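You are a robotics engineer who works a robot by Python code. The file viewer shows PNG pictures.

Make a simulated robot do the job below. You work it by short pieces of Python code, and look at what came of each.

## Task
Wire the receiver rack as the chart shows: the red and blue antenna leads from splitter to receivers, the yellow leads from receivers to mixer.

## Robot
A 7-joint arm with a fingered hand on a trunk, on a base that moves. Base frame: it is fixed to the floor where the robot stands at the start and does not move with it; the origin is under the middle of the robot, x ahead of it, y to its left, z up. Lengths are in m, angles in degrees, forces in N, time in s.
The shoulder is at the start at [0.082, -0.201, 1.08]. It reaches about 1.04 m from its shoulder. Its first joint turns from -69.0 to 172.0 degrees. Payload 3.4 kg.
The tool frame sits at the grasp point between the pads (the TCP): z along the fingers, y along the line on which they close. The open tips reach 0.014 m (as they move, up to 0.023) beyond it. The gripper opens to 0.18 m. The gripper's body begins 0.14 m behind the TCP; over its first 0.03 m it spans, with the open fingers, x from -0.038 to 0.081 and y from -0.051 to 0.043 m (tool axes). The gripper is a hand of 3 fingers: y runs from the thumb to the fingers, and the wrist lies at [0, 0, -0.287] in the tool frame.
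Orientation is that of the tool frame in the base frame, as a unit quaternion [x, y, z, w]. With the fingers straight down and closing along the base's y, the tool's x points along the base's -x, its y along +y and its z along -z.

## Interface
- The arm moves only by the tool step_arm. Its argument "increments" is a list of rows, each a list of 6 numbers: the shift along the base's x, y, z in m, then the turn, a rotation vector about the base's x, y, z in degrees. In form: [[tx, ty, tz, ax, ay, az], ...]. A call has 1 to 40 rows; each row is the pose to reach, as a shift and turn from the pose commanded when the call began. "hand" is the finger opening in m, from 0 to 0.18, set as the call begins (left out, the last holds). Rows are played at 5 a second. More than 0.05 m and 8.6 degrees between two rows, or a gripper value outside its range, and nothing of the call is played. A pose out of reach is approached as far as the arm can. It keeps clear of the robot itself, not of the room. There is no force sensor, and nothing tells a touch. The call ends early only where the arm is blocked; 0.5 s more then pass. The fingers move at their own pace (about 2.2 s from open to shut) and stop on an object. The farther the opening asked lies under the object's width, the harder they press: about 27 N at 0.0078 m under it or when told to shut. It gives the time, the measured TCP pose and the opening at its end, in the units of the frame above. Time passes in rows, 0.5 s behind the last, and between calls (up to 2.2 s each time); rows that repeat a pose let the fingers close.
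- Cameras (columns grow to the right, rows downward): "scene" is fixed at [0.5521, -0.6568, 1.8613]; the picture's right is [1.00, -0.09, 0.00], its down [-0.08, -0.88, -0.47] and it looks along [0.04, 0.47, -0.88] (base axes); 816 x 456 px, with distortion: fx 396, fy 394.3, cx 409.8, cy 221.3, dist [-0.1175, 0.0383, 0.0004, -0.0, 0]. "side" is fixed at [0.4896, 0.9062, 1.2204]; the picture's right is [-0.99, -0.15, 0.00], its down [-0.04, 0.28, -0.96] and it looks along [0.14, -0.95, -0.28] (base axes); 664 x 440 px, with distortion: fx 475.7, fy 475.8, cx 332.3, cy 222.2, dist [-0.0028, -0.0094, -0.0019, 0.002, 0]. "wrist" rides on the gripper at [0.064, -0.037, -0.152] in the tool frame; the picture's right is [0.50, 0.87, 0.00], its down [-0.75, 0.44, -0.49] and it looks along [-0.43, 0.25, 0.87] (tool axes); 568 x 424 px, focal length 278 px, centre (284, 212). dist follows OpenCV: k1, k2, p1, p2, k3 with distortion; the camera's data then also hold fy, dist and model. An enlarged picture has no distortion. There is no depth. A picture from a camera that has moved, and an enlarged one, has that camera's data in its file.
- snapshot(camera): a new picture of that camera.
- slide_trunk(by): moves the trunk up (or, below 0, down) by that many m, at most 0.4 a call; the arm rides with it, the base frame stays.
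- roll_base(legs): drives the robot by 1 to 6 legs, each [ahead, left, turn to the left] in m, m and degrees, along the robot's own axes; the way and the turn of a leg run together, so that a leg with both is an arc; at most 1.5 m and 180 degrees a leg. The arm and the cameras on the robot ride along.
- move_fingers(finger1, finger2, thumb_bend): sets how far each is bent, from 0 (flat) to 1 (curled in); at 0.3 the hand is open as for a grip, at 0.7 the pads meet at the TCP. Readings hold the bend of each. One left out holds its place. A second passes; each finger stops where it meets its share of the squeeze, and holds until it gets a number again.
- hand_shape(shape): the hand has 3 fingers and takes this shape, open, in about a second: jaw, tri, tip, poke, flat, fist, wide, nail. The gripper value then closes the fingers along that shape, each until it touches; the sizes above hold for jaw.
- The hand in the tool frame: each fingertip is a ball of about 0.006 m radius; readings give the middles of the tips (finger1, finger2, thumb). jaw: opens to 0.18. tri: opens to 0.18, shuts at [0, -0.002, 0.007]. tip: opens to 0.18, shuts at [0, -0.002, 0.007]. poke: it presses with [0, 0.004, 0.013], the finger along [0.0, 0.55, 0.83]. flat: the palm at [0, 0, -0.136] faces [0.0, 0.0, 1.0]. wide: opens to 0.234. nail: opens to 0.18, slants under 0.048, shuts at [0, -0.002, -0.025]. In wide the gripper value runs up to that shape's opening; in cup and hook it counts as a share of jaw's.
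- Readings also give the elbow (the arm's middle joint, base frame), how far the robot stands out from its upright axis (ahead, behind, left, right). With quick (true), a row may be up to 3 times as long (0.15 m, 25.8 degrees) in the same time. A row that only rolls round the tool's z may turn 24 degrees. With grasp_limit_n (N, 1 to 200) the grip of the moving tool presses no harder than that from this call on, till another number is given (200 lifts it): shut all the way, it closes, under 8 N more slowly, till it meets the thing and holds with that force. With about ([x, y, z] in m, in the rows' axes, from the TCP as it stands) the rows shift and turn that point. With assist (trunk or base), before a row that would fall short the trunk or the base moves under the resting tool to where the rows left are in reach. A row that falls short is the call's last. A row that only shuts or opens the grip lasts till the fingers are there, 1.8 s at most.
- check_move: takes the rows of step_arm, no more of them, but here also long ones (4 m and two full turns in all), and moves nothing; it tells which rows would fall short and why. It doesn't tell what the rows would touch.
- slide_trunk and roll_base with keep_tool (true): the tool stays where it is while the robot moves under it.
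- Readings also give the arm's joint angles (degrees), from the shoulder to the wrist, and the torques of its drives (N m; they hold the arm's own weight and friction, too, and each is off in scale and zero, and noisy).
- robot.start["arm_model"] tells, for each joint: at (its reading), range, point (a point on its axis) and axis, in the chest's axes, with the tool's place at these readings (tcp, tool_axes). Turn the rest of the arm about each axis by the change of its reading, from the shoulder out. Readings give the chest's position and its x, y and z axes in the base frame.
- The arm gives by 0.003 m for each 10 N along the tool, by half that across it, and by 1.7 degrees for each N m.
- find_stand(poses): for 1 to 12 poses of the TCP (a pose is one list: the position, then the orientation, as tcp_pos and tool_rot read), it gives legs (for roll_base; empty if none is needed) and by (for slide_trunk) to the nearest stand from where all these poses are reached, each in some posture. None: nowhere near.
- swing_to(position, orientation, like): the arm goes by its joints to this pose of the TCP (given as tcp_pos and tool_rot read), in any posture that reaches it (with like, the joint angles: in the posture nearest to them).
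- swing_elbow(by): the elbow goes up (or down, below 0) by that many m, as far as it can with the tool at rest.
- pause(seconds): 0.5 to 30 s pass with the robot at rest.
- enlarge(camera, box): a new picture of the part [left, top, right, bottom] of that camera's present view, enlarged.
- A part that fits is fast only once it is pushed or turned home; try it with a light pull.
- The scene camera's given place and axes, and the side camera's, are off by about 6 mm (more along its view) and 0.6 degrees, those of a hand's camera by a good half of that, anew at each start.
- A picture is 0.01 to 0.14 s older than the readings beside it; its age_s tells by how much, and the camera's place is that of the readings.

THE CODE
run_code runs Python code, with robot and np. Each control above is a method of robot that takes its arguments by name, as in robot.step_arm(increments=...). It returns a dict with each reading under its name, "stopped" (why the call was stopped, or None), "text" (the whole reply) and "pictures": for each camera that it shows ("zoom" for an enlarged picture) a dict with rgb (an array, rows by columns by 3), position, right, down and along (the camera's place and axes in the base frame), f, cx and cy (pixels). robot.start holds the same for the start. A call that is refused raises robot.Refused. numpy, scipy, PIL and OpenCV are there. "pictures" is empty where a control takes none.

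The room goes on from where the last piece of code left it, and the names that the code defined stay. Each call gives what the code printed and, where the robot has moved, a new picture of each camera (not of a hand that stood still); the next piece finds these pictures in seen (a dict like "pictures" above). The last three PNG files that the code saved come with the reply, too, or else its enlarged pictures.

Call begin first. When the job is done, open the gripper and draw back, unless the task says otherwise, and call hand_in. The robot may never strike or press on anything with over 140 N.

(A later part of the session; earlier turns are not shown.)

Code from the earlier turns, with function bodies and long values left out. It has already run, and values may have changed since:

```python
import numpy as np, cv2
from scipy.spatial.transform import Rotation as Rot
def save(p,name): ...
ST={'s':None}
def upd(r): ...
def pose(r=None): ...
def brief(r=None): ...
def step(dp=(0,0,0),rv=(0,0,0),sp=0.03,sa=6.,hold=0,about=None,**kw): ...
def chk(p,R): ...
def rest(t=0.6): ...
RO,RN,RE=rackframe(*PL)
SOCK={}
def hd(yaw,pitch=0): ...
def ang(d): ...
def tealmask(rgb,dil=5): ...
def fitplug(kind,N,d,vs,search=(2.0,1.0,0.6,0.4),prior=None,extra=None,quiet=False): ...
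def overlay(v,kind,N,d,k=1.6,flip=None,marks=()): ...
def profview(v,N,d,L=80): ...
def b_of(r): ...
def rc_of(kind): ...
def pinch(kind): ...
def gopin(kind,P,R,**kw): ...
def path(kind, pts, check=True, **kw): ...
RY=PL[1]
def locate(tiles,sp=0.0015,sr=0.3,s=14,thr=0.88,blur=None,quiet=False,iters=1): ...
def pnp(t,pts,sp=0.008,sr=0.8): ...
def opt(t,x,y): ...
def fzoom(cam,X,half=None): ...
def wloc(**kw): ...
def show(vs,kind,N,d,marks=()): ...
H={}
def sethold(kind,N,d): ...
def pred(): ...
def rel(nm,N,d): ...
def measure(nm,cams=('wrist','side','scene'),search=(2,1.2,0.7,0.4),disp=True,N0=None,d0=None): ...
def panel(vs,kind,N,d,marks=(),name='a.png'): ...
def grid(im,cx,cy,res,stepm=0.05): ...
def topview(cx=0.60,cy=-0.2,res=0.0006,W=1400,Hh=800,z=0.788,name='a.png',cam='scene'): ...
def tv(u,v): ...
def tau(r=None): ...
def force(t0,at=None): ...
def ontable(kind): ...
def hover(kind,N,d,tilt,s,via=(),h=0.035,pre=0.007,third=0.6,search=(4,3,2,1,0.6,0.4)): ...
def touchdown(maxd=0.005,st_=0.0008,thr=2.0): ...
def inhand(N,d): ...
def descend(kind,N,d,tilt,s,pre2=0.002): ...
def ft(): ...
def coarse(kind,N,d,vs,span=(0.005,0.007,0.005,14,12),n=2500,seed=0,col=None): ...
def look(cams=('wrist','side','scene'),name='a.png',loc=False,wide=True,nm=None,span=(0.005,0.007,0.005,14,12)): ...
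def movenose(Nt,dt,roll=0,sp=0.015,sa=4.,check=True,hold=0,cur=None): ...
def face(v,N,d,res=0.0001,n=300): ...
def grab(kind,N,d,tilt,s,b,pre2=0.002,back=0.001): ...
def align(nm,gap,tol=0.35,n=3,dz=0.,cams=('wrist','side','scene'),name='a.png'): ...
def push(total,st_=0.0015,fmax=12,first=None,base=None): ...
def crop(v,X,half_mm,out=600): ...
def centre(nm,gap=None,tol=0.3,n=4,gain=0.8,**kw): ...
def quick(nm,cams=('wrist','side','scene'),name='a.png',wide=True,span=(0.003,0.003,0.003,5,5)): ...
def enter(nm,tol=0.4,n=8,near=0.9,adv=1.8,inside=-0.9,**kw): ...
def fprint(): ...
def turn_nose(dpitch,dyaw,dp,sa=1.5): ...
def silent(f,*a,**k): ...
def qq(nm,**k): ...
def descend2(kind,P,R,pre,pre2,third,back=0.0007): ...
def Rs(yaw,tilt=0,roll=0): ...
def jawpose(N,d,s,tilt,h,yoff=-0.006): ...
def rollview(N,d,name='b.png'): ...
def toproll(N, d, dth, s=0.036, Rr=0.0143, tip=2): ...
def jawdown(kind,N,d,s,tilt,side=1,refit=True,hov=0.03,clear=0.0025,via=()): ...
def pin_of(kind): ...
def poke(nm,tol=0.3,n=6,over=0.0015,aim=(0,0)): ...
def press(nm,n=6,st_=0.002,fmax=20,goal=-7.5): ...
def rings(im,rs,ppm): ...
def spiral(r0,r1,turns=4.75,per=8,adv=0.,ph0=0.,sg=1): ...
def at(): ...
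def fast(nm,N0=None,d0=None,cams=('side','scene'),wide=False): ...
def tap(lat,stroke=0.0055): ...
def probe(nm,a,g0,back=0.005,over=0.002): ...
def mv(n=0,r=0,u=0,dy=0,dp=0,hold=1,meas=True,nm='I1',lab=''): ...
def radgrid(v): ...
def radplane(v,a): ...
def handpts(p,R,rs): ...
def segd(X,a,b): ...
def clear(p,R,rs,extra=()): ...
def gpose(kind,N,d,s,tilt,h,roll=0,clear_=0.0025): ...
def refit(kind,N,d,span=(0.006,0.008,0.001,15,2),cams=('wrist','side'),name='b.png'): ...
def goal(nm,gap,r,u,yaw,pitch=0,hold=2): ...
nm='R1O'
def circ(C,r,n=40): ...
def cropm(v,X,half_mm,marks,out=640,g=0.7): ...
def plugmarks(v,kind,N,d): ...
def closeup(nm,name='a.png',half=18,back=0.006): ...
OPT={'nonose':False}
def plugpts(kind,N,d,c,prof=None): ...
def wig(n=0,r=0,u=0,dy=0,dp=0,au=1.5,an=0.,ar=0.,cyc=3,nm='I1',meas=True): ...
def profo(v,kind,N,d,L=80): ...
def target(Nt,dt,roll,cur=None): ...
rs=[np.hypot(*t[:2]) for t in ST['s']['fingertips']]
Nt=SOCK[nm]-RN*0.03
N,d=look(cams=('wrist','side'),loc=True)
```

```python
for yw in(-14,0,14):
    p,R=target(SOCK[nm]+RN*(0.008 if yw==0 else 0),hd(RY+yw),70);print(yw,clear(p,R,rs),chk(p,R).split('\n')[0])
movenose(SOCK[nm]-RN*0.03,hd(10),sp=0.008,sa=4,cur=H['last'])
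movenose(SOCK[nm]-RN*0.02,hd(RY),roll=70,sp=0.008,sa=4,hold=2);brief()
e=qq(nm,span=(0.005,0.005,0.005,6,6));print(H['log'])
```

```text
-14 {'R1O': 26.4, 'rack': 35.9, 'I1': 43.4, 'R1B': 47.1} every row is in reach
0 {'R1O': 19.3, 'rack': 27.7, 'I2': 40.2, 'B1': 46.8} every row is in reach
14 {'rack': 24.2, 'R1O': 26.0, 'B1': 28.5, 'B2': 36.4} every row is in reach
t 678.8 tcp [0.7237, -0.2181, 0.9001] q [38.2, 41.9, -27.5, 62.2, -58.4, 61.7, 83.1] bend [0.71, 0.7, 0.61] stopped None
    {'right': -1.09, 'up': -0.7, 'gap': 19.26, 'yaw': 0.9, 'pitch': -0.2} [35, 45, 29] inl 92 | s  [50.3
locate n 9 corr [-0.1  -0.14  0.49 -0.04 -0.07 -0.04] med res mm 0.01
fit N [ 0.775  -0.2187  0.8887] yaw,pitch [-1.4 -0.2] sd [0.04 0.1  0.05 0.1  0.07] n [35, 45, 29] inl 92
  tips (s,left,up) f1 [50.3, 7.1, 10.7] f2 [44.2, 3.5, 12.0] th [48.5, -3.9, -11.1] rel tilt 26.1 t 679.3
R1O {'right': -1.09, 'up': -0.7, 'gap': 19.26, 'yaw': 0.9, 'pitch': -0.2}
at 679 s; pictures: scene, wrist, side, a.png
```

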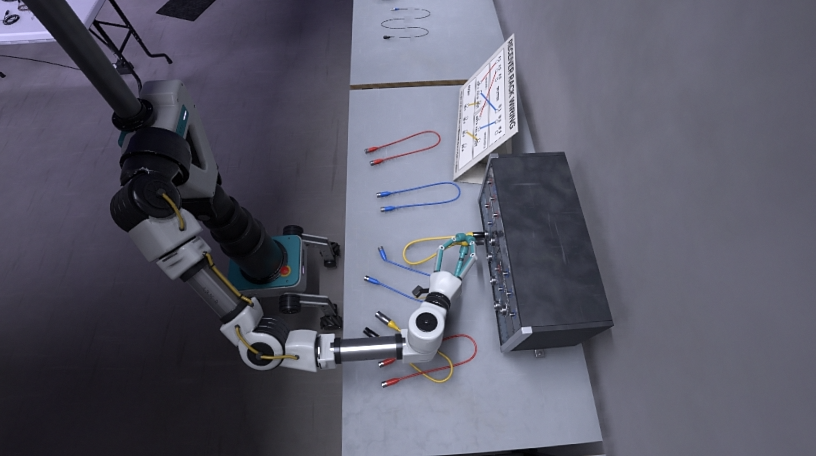

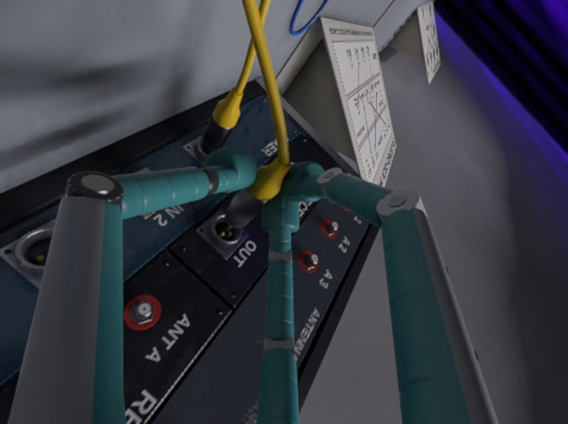

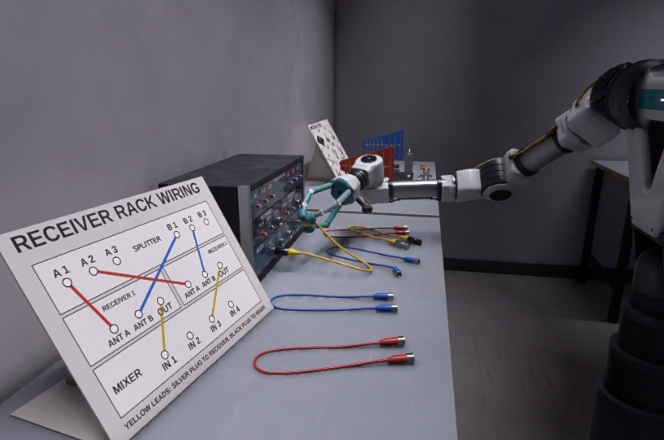

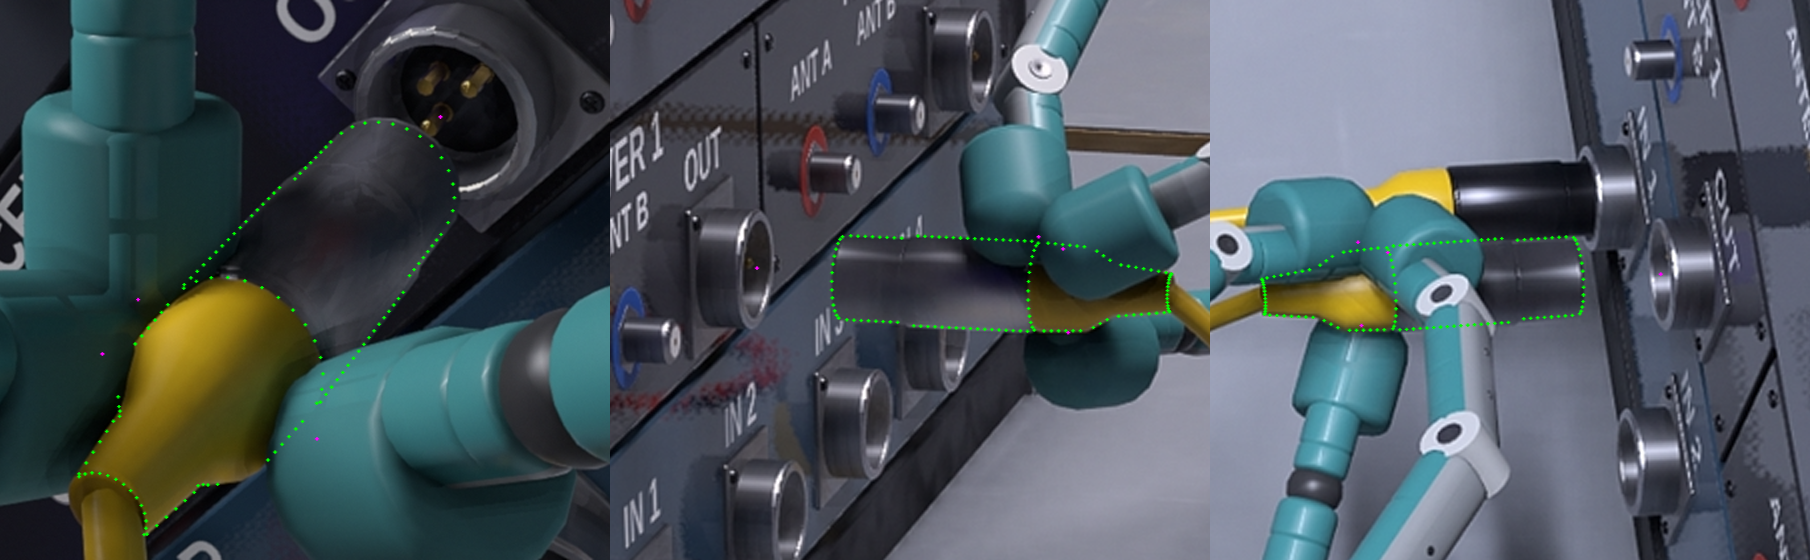

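```python
e=goal(nm,5.5,1.5,0,-14)
step(RN*0.001,hold=0);H['t0']=tau();N,d=H['last'];H['last']=(N+RN*0.001,d)
OPT['nonose']=True
e=goal(nm,1.2,1.3,0,-14);fprint()
e=mv(n=2.2,r=1.2-e['right'],u=-e['up'],nm=nm)
closeup(nm,'b.png')
```

```text
goal (5.5, 1.5, 0, -14)    {'right': 1.97, 'up': -0.81, 'gap': 4.95, 'yaw': -14.2, 'pitch': -0.7} [39, 45, 42] inl 112 | s  [50.5
goal (1.2, 1.3, 0, -14)    {'right': 1.37, 'up': -0.19, 'gap': 1.5, 'yaw': -13.7, 'pitch': 0.1} [35, 30, 28] inl 84 | s  [50.7
   F(back,right,up) [-0.  -0.1 -0.1] [[0.0021, 0.0024, 0.0071], [0.0003, -0.0219, 0.0048]]
 (2.2, np.float64(-0.17000000000000015), np.float64(0.19), 0, 0) [ 2.1  0.2 -0.1]    {'right': 1.49, 'up': 0.1, 'gap': 0.13, 'yaw': -14.1, 'pitch': 0.1} [38, 40, 30] inl 97 | s  [50.6
at 685 s; pictures: scene, wrist, side, a.png, b.png
```

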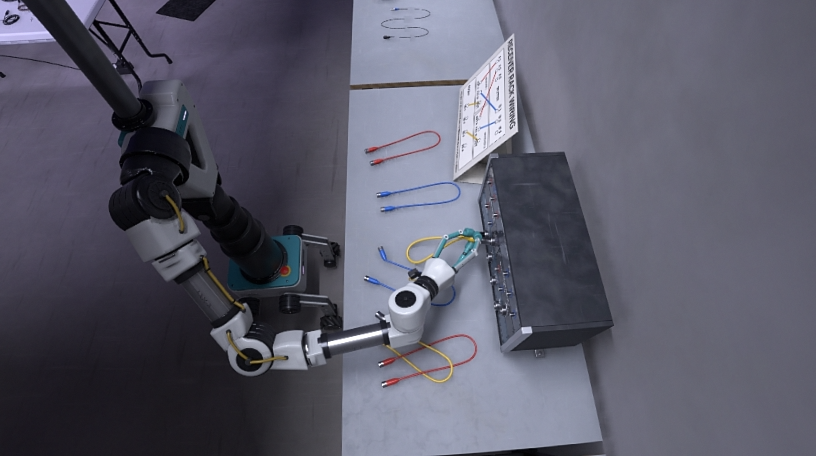

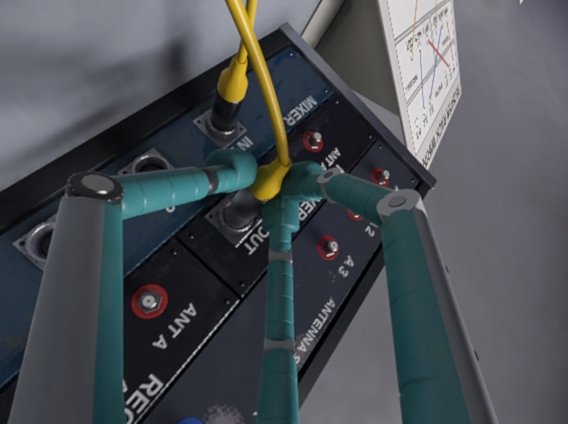

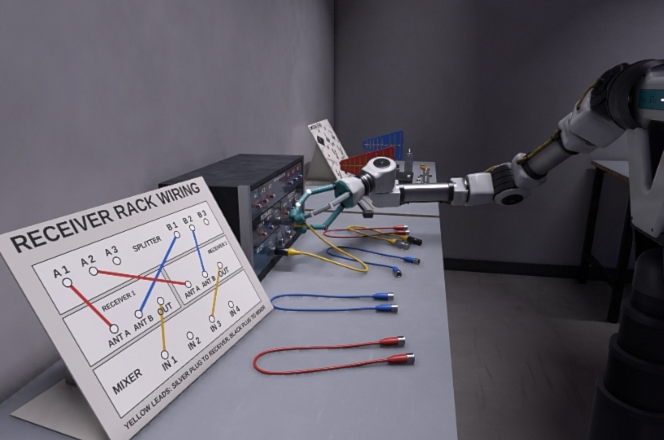

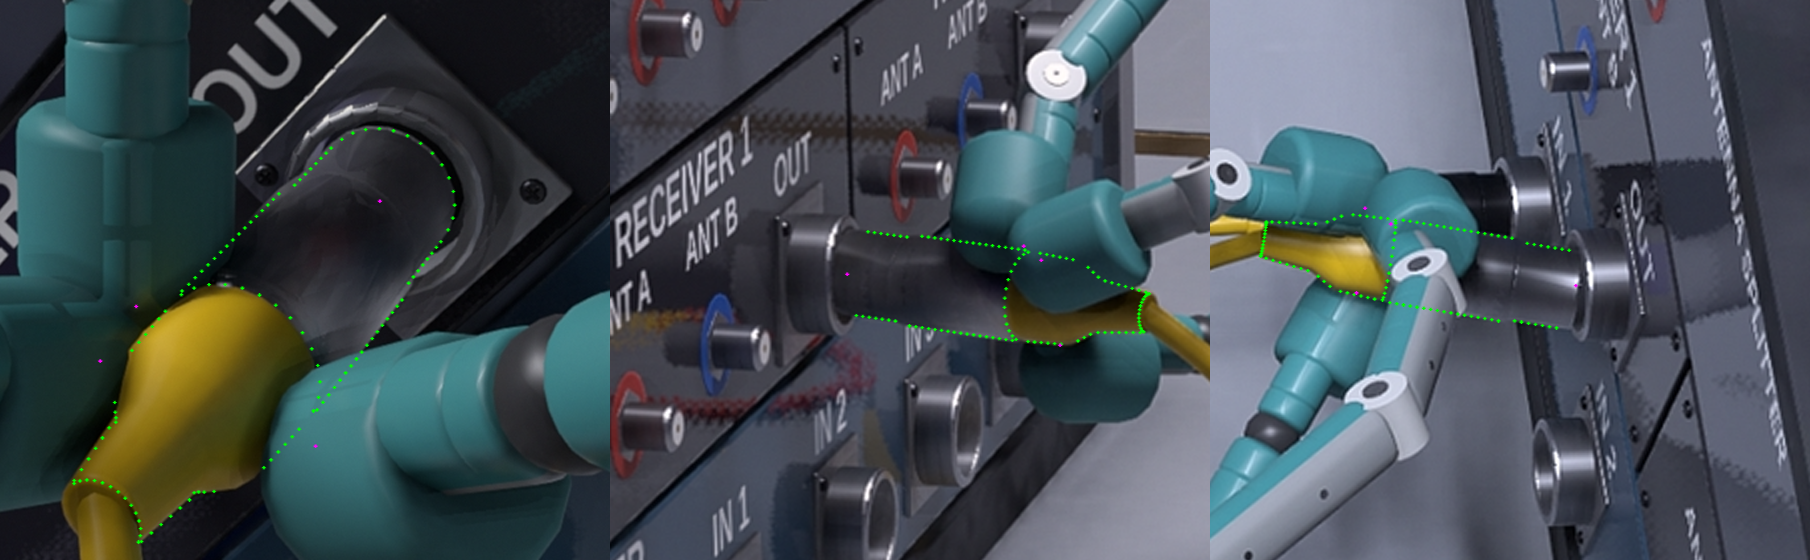

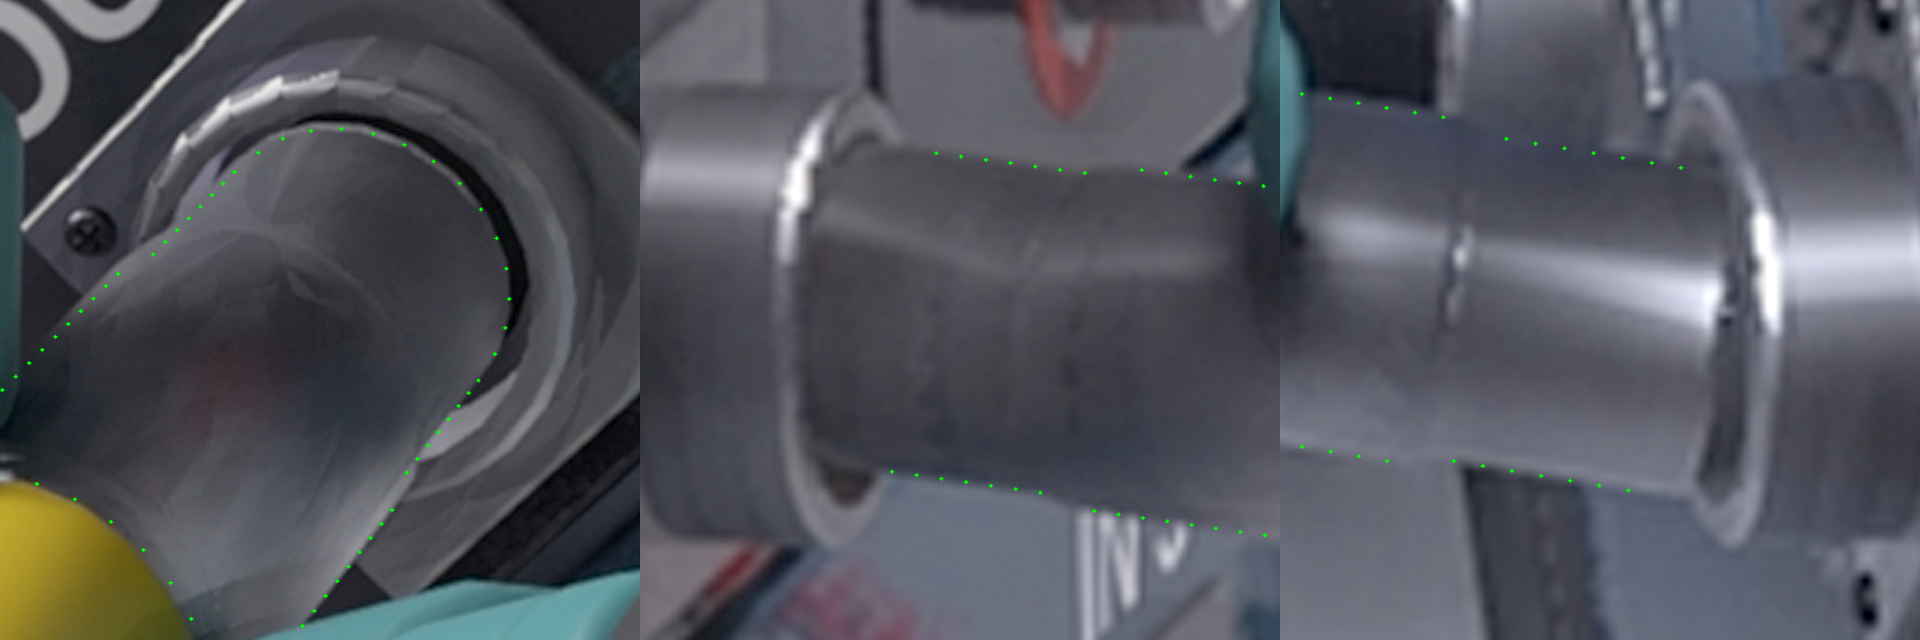

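```python
e=mv(n=-2.0,nm=nm)
e=mv(r=-(e['right']+1.0),u=-e['up'],nm=nm)
e=mv(n=e['gap']+0.7,dy=3,nm=nm)
```

```text
(-2.0, 0, 0, 0, 0) [-0.5 -0.8 -0.2]    {'right': 1.21, 'up': 0.72, 'gap': 1.87, 'yaw': -13.6, 'pitch': 0.0} [43, 41, 27] inl 99 | s  [50.9
 (0, np.float64(-2.21), np.float64(-0.72), 0, 0) [1.1 0.8 0.2]    {'right': -0.21, 'up': -0.21, 'gap': 1.74, 'yaw': -14.5, 'pitch': -0.0} [47, 34, 33] inl 102 | s  [52.2
 (np.float64(2.44), 0, 0, 3, 0) [ 6.8  1.1 -0.3]    {'right': 0.04, 'up': 0.1, 'gap': 1.4, 'yaw': -12.3, 'pitch': 0.2} [44, 38, 29] inl 97 | s  [50.4
at 689 s; pictures: scene, wrist, side, a.png
```

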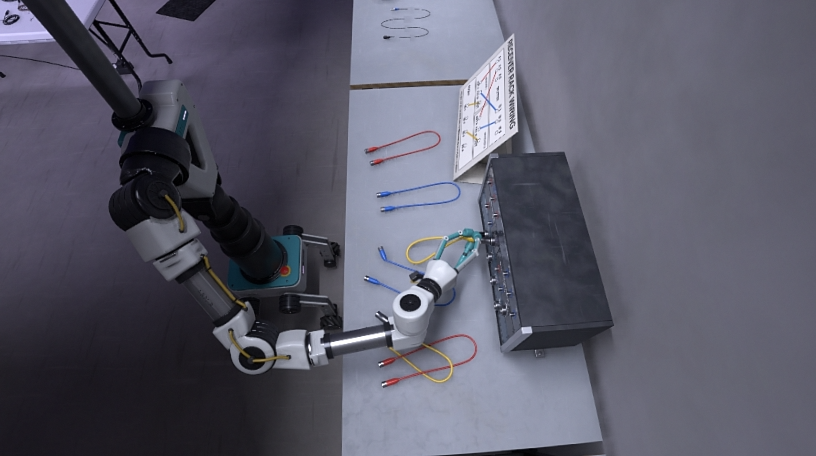

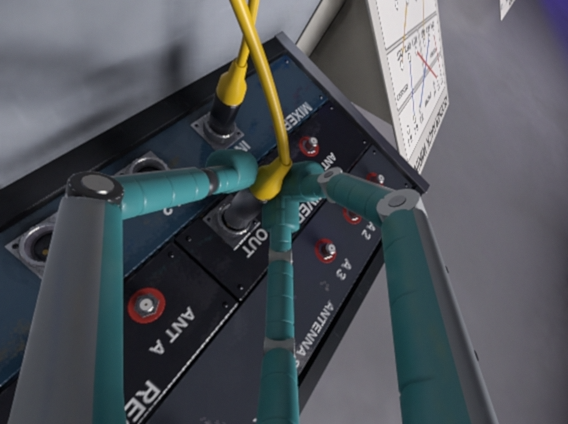

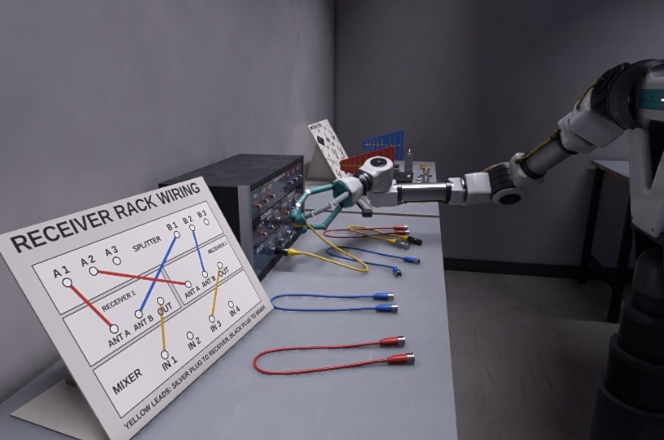

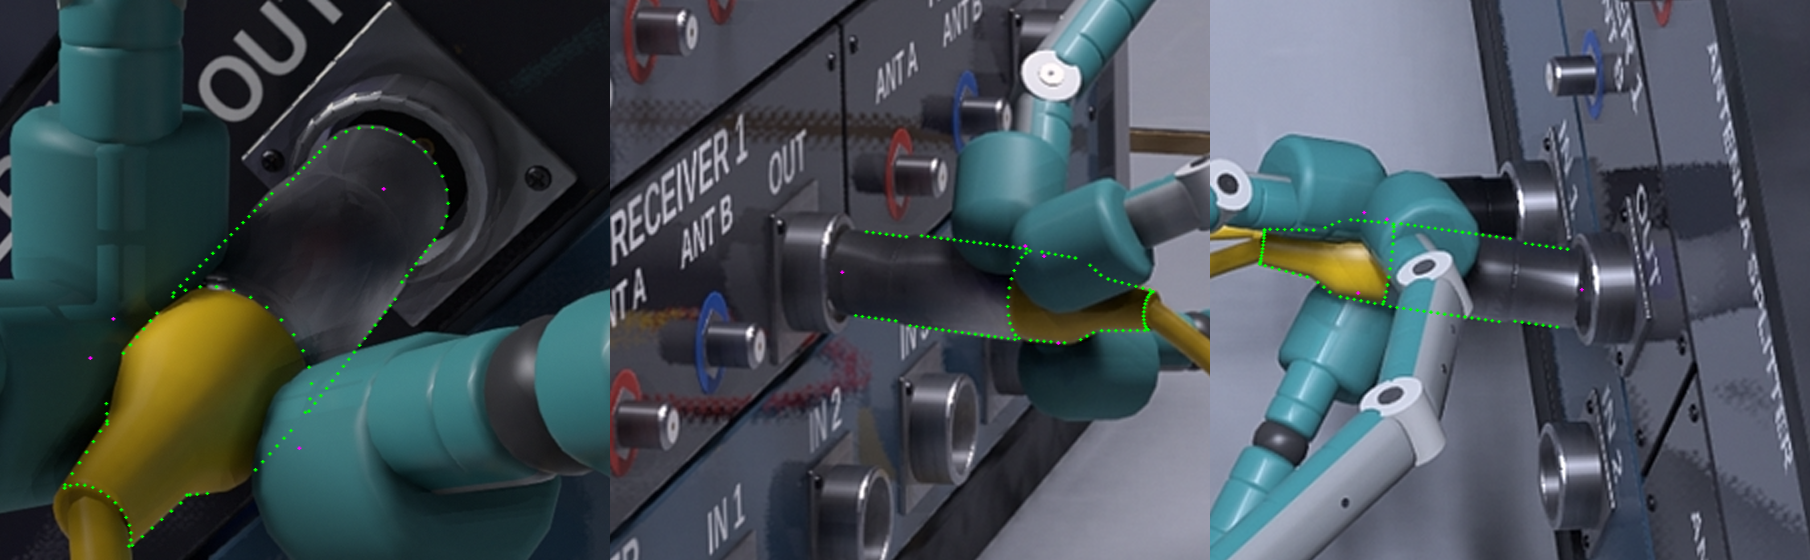

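```python
e=mv(n=-6,r=1.5,nm=nm,meas=False);N,d=H['last'];H['last']=(N-RN*0.003+RE*0.001,d)
print(clear(*target(SOCK[nm],hd(RY-22),0),rs))
e=goal(nm,5.5,1.8,-0.1,-22)
step(RN*0.001,hold=0);H['t0']=tau();N,d=H['last'];H['last']=(N+RN*0.001,d)
e=goal(nm,1.3,1.6,-0.1,-22);fprint()
e=mv(r=-(e['right']+0.3),u=-0.1-e['up'],nm=nm)
e=mv(n=e['gap']+2.0,nm=nm,hold=3)
```

```text
(-6, 1.5, 0, 0, 0) [-0.9 -0.6 -0.1]
{'R1O': 25.8, 'rack': 33.9, 'I1': 37.6, 'R1B': 40.1}
goal (5.5, 1.8, -0.1, -22)    {'right': 1.23, 'up': -1.16, 'gap': 5.87, 'yaw': -20.5, 'pitch': -0.1} [37, 38, 32] inl 88 | s  [51.0
goal (1.3, 1.6, -0.1, -22)    {'right': 1.07, 'up': 0.34, 'gap': 1.72, 'yaw': -21.9, 'pitch': -0.5} [42, 41, 36] inl 100 | s  [50.8
   F(back,right,up) [-0.5 -0.8 -0.5] [[0.0022, 0.0027, 0.0074], [0.0003, -0.0219, 0.0048]]
 (0, np.float64(-1.37), np.float64(-0.44000000000000006), 0, 0) [ 1.6 -0.1  0.2]    {'right': 0.13, 'up': -0.31, 'gap': 1.45, 'yaw': -21.7, 'pitch': -0.4} [35, 36, 33] inl 90 | s  [50.7
 (np.float64(3.45), 0, 0, 0, 0) [ 5.3  0.1 -0.5]    {'right': 0.67, 'up': -0.23, 'gap': 0.13, 'yaw': -23.6, 'pitch': -0.5} [31, 33, 34] inl 89 | s  [51.7
at 699 s; pictures: scene, wrist, side, a.png
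```

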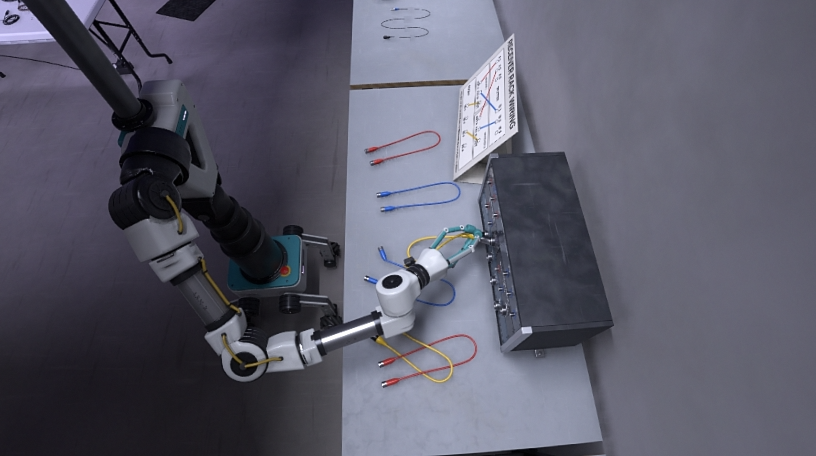

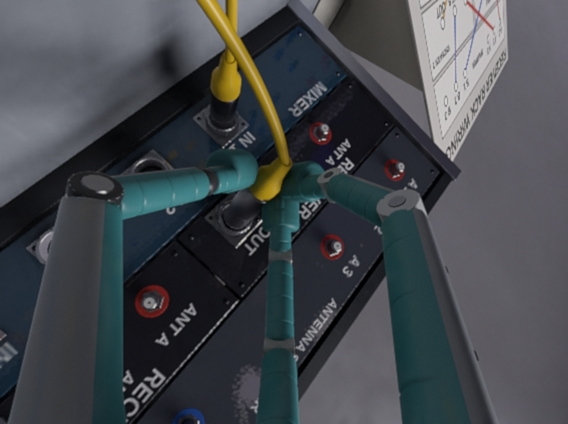

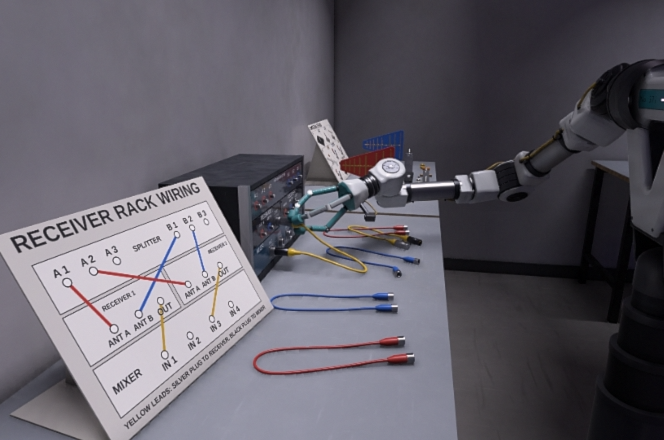

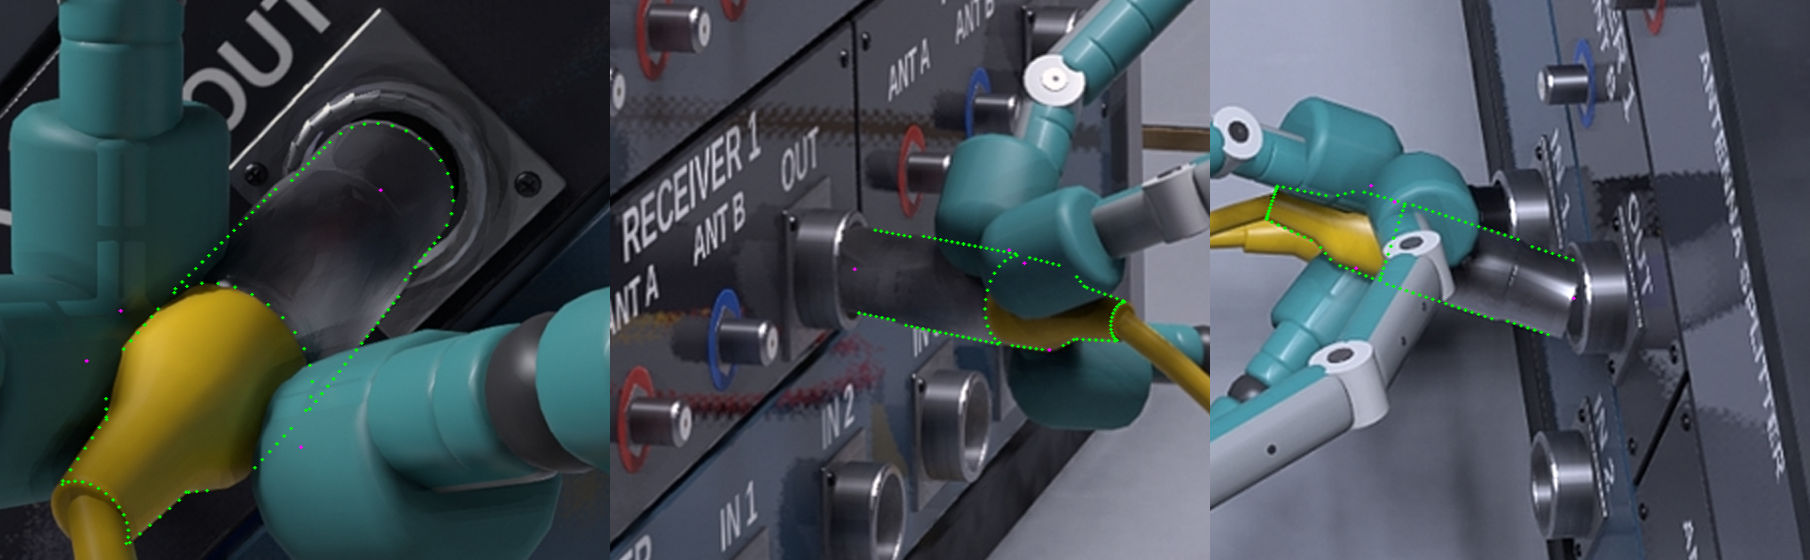

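```python
e=mv(u=2.5,nm=nm,hold=3)
e=mv(u=-5,nm=nm,hold=3)
e=mv(u=2.8,nm=nm,hold=3)
```

```text
(0, 0, 2.5, 0, 0) [ 5.9 -0.6 -1.5]    {'right': 0.52, 'up': -0.32, 'gap': 0.47, 'yaw': -23.4, 'pitch': -2.5} [38, 39, 36] inl 92 | s  [50.8
 (0, 0, -5, 0, 0) [ 4.2 -0.1  0.6]    {'right': 0.8, 'up': -0.26, 'gap': -0.09, 'yaw': -24.1, 'pitch': 1.2} [43, 39, 34] inl 98 | s  [50.9
 (0, 0, 2.8, 0, 0) [ 5.4 -1.  -0.7]    {'right': 0.84, 'up': -0.38, 'gap': 0.06, 'yaw': -23.6, 'pitch': -0.2} [36, 42, 35] inl 97 | s  [51.2
at 704 s; pictures: scene, wrist, side, a.png
```

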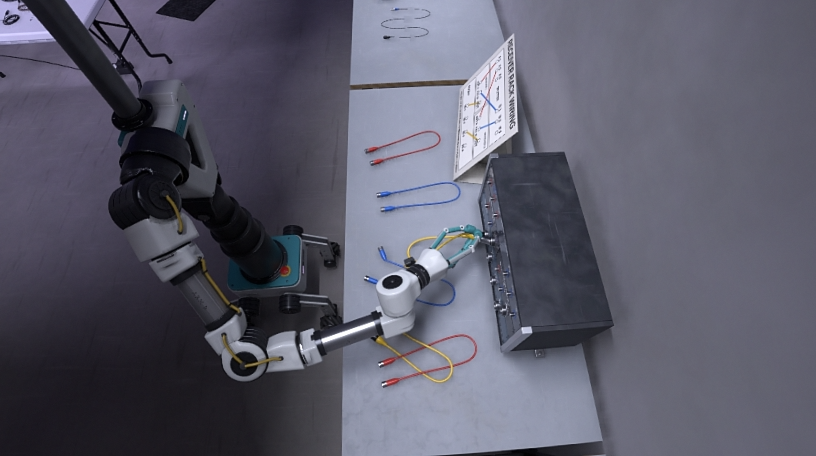

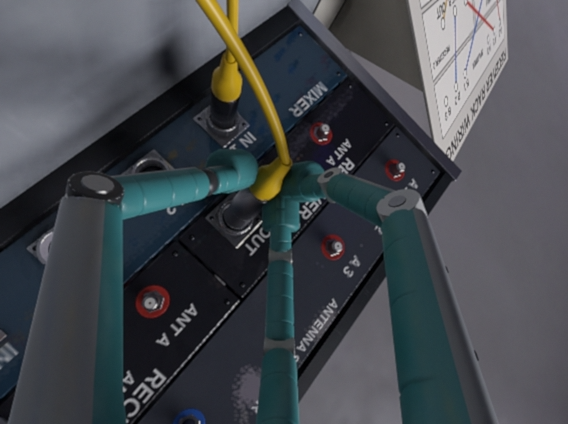

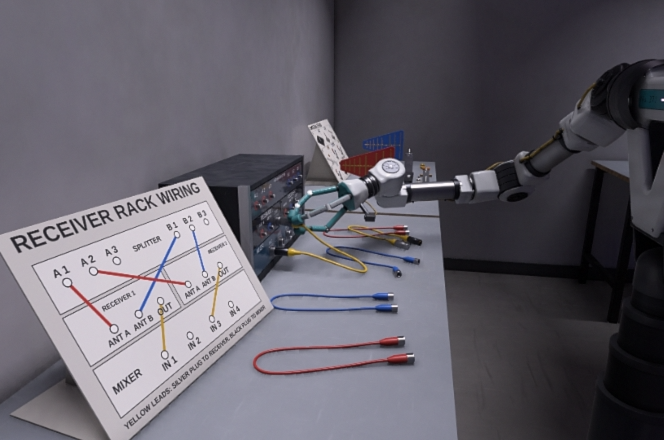

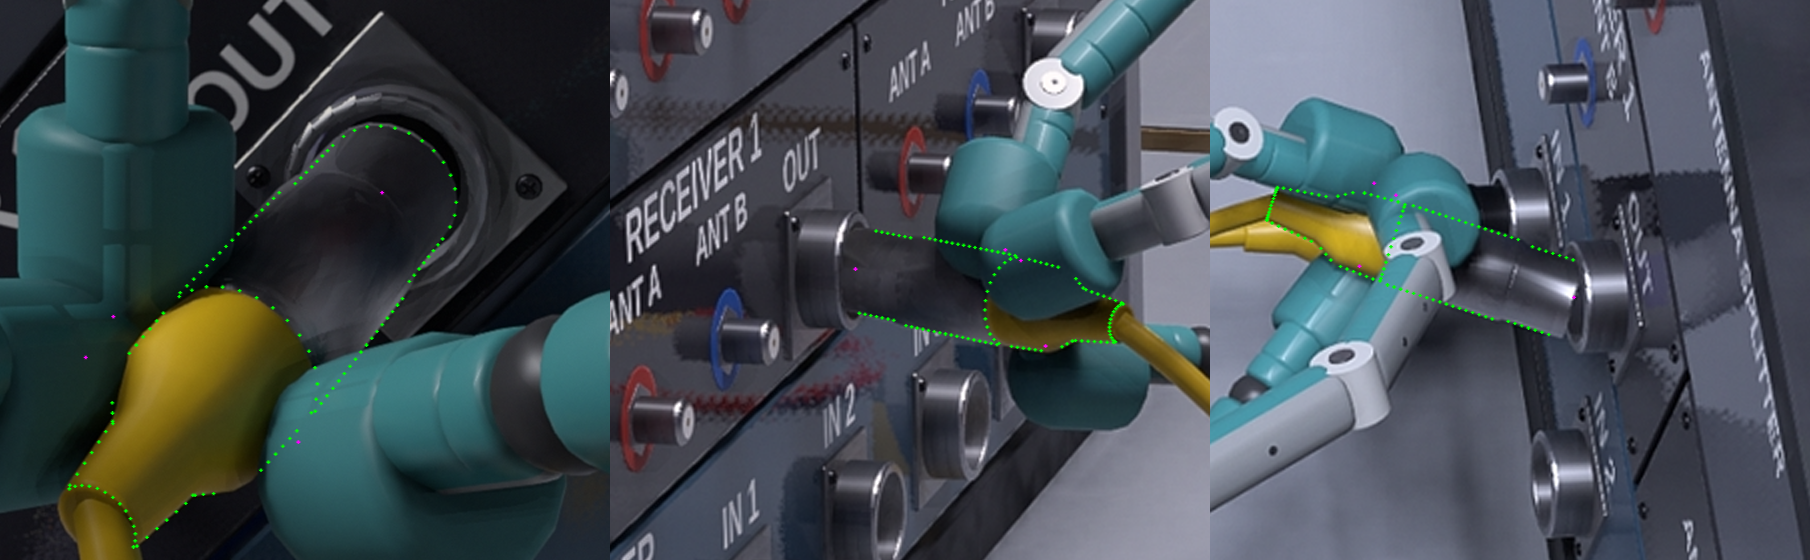

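```python
e=mv(n=-2.8,u=-0.8,nm=nm)
e=mv(n=2.8,u=-0.7-e['up']-0.5,nm=nm,hold=3)
```

```text
(-2.8, 0, -0.8, 0, 0) [-0.2 -0.5 -0.3]    {'right': 0.55, 'up': -0.31, 'gap': 0.45, 'yaw': -22.6, 'pitch': -0.5} [42, 35, 35] inl 101 | s  [52.8
 (2.8, 0, np.float64(-0.8899999999999999), 0, 0) [ 4.1 -0.4  0.5]    {'right': 0.84, 'up': -0.47, 'gap': 0.03, 'yaw': -23.7, 'pitch': -0.1} [40, 31, 33] inl 89 | s  [51.4
at 708 s; pictures: scene, wrist, side, a.png
```

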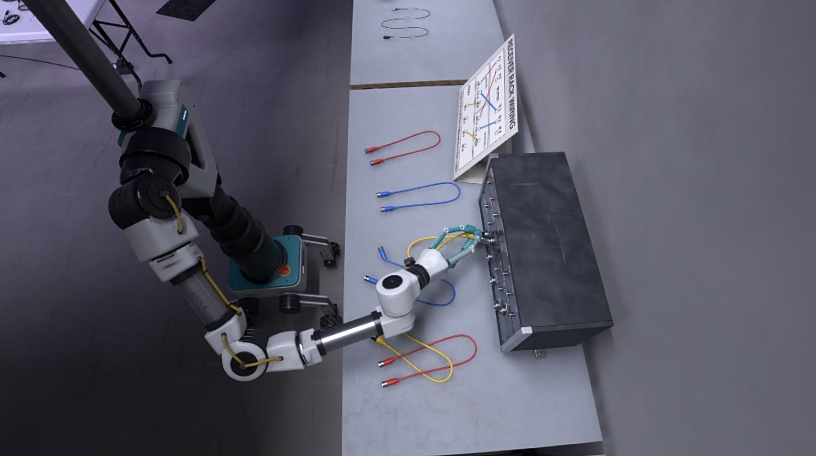

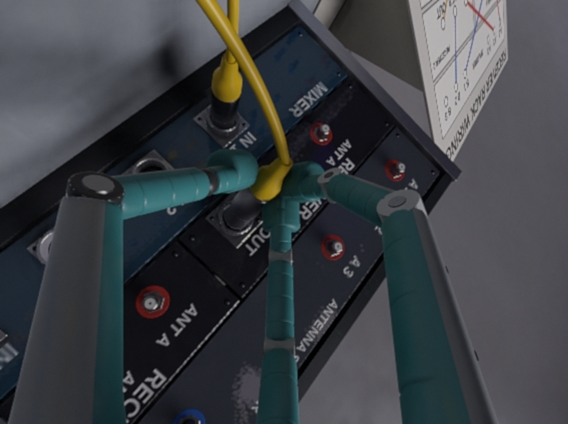

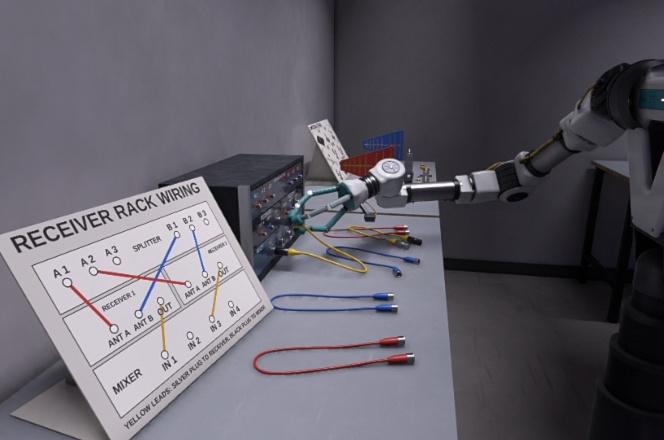

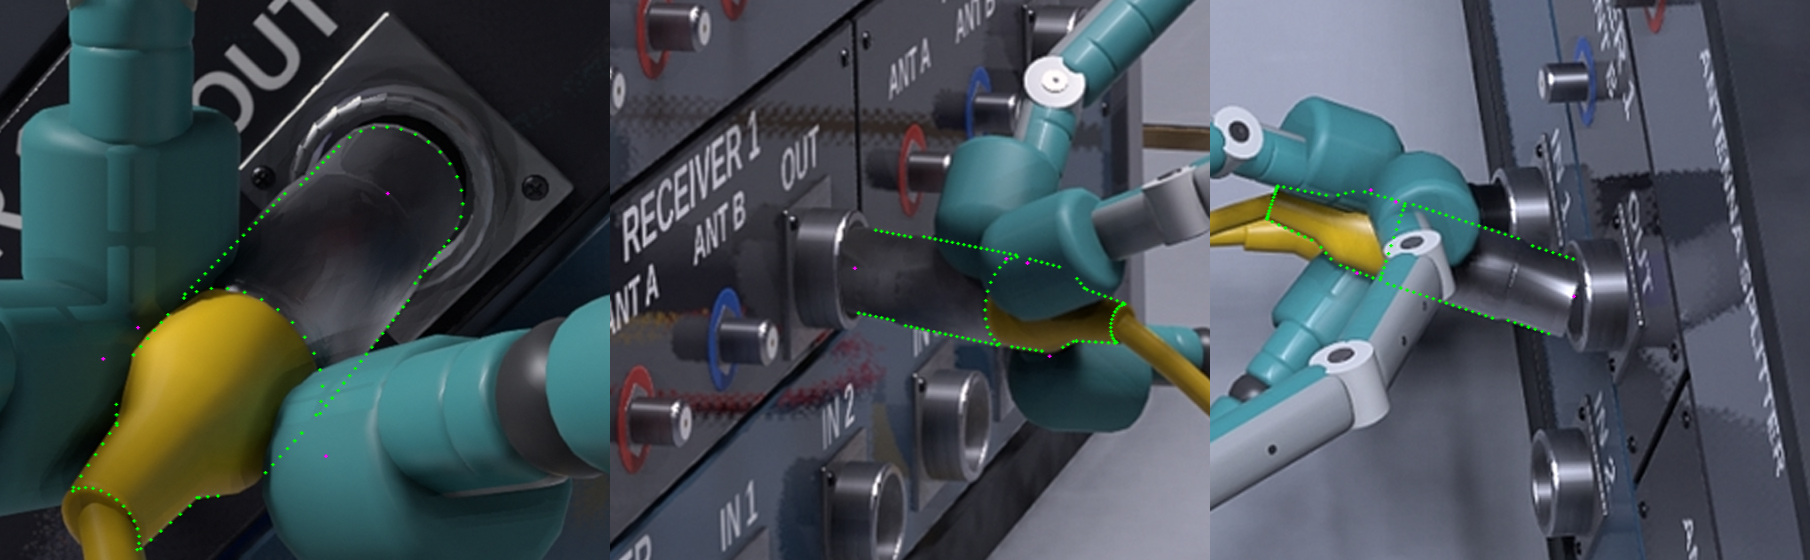

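```python
e=mv(n=-0.5,r=-1.2,u=0.6,dy=6,nm=nm,hold=2)
e=mv(r=-0.5,dy=6,nm=nm,hold=2)
e=mv(r=-0.3,dy=5,nm=nm,hold=2)
```

```text
(-0.5, -1.2, 0.6, 6, 0) [1.4 0.6 0. ]    {'right': 0.67, 'up': -0.31, 'gap': 0.04, 'yaw': -18.9, 'pitch': 0.3} [42, 45, 29] inl 96 | s  [50.6
 (0, -0.5, 0, 6, 0) [-0.9  0.3 -0.6]    {'right': 0.32, 'up': -0.27, 'gap': -0.79, 'yaw': -12.4, 'pitch': 0.2} [44, 40, 25] inl 99 | s  [51.7
 (0, -0.3, 0, 5, 0) [-0.6  1.3 -0.7]    {'right': 0.02, 'up': -0.34, 'gap': -0.81, 'yaw': -7.5, 'pitch': 0.4} [44, 33, 19] inl 86 | s  [50.8
at 714 s; pictures: scene, wrist, side, a.png
```

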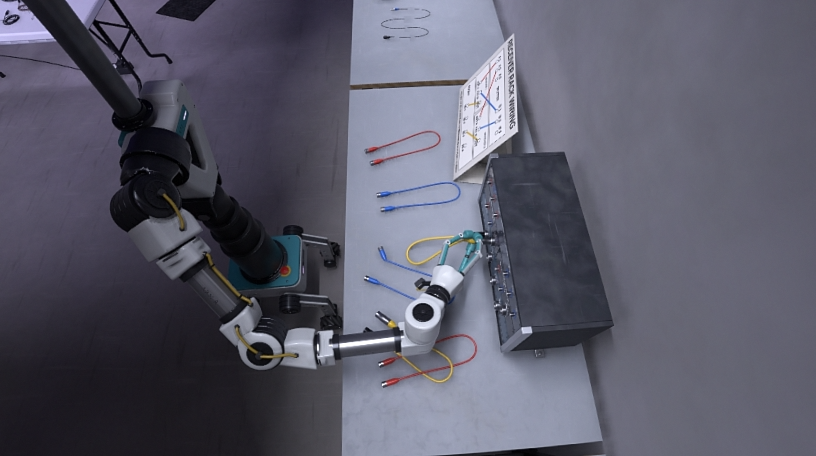

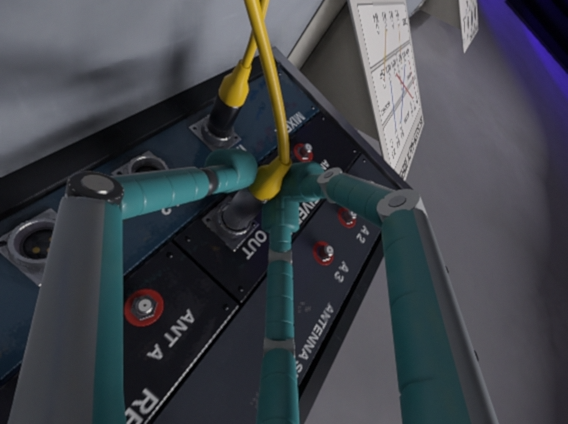

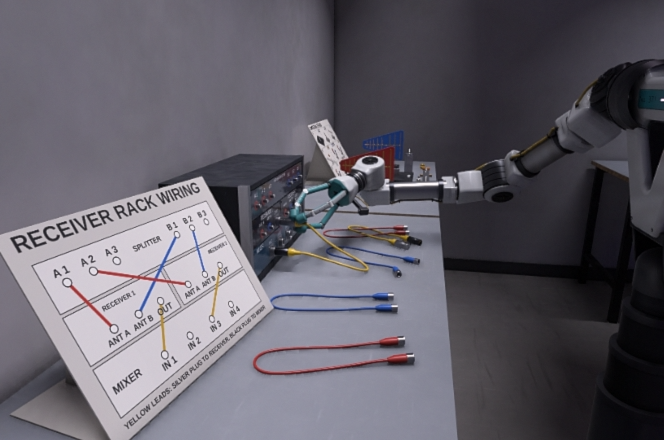

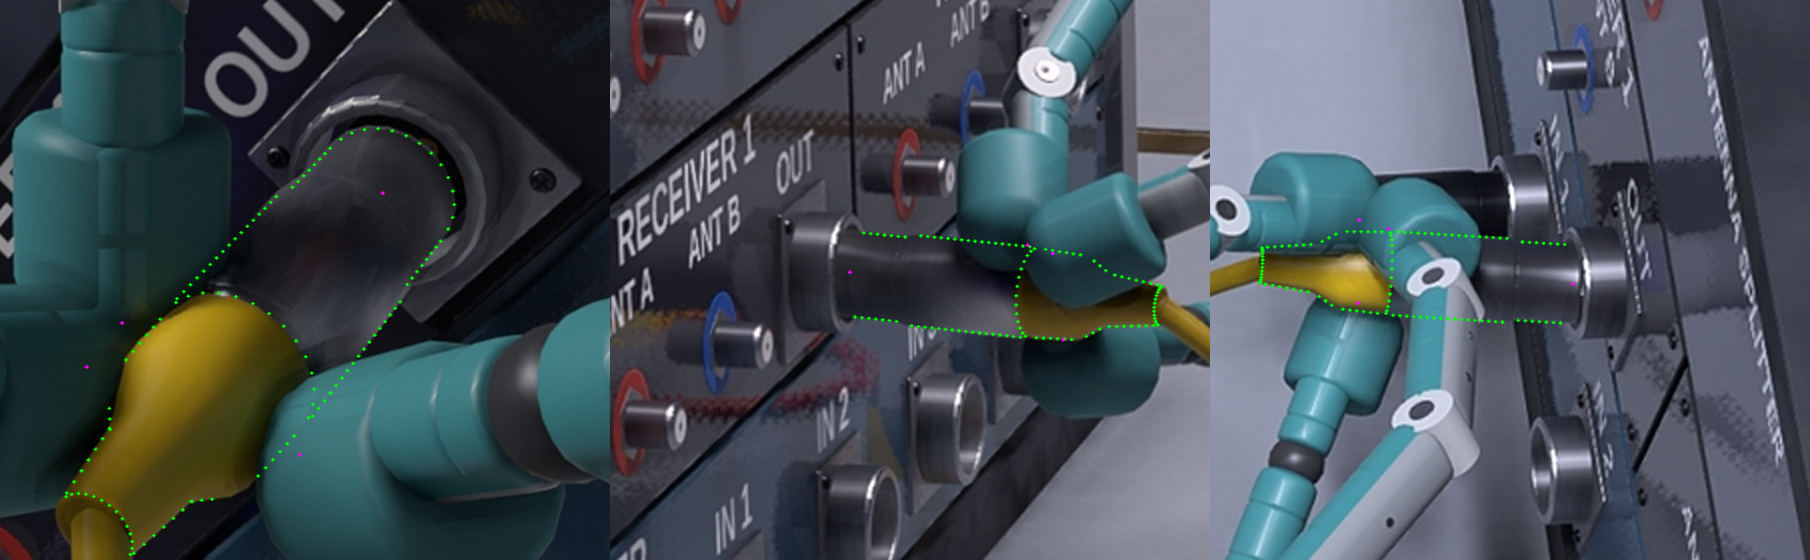

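```python
e=mv(n=2,dy=2,nm=nm,hold=2)
e=mv(n=1.5,dy=3,nm=nm,hold=2)
```

```text
(2, 0, 0, 2, 0) [-0.3  1.7 -1. ]    {'right': 0.1, 'up': -0.19, 'gap': -2.55, 'yaw': -6.0, 'pitch': 0.6} [42, 36, 23] inl 87 | s  [50.3
 (1.5, 0, 0, 3, 0) [-0.3  2.5 -0.7]    {'right': -0.08, 'up': -0.16, 'gap': -4.14, 'yaw': -2.7, 'pitch': 0.2} [37, 36, 18] inl 83 | s  [50.3
at 717 s; pictures: scene, wrist, side, a.png
```

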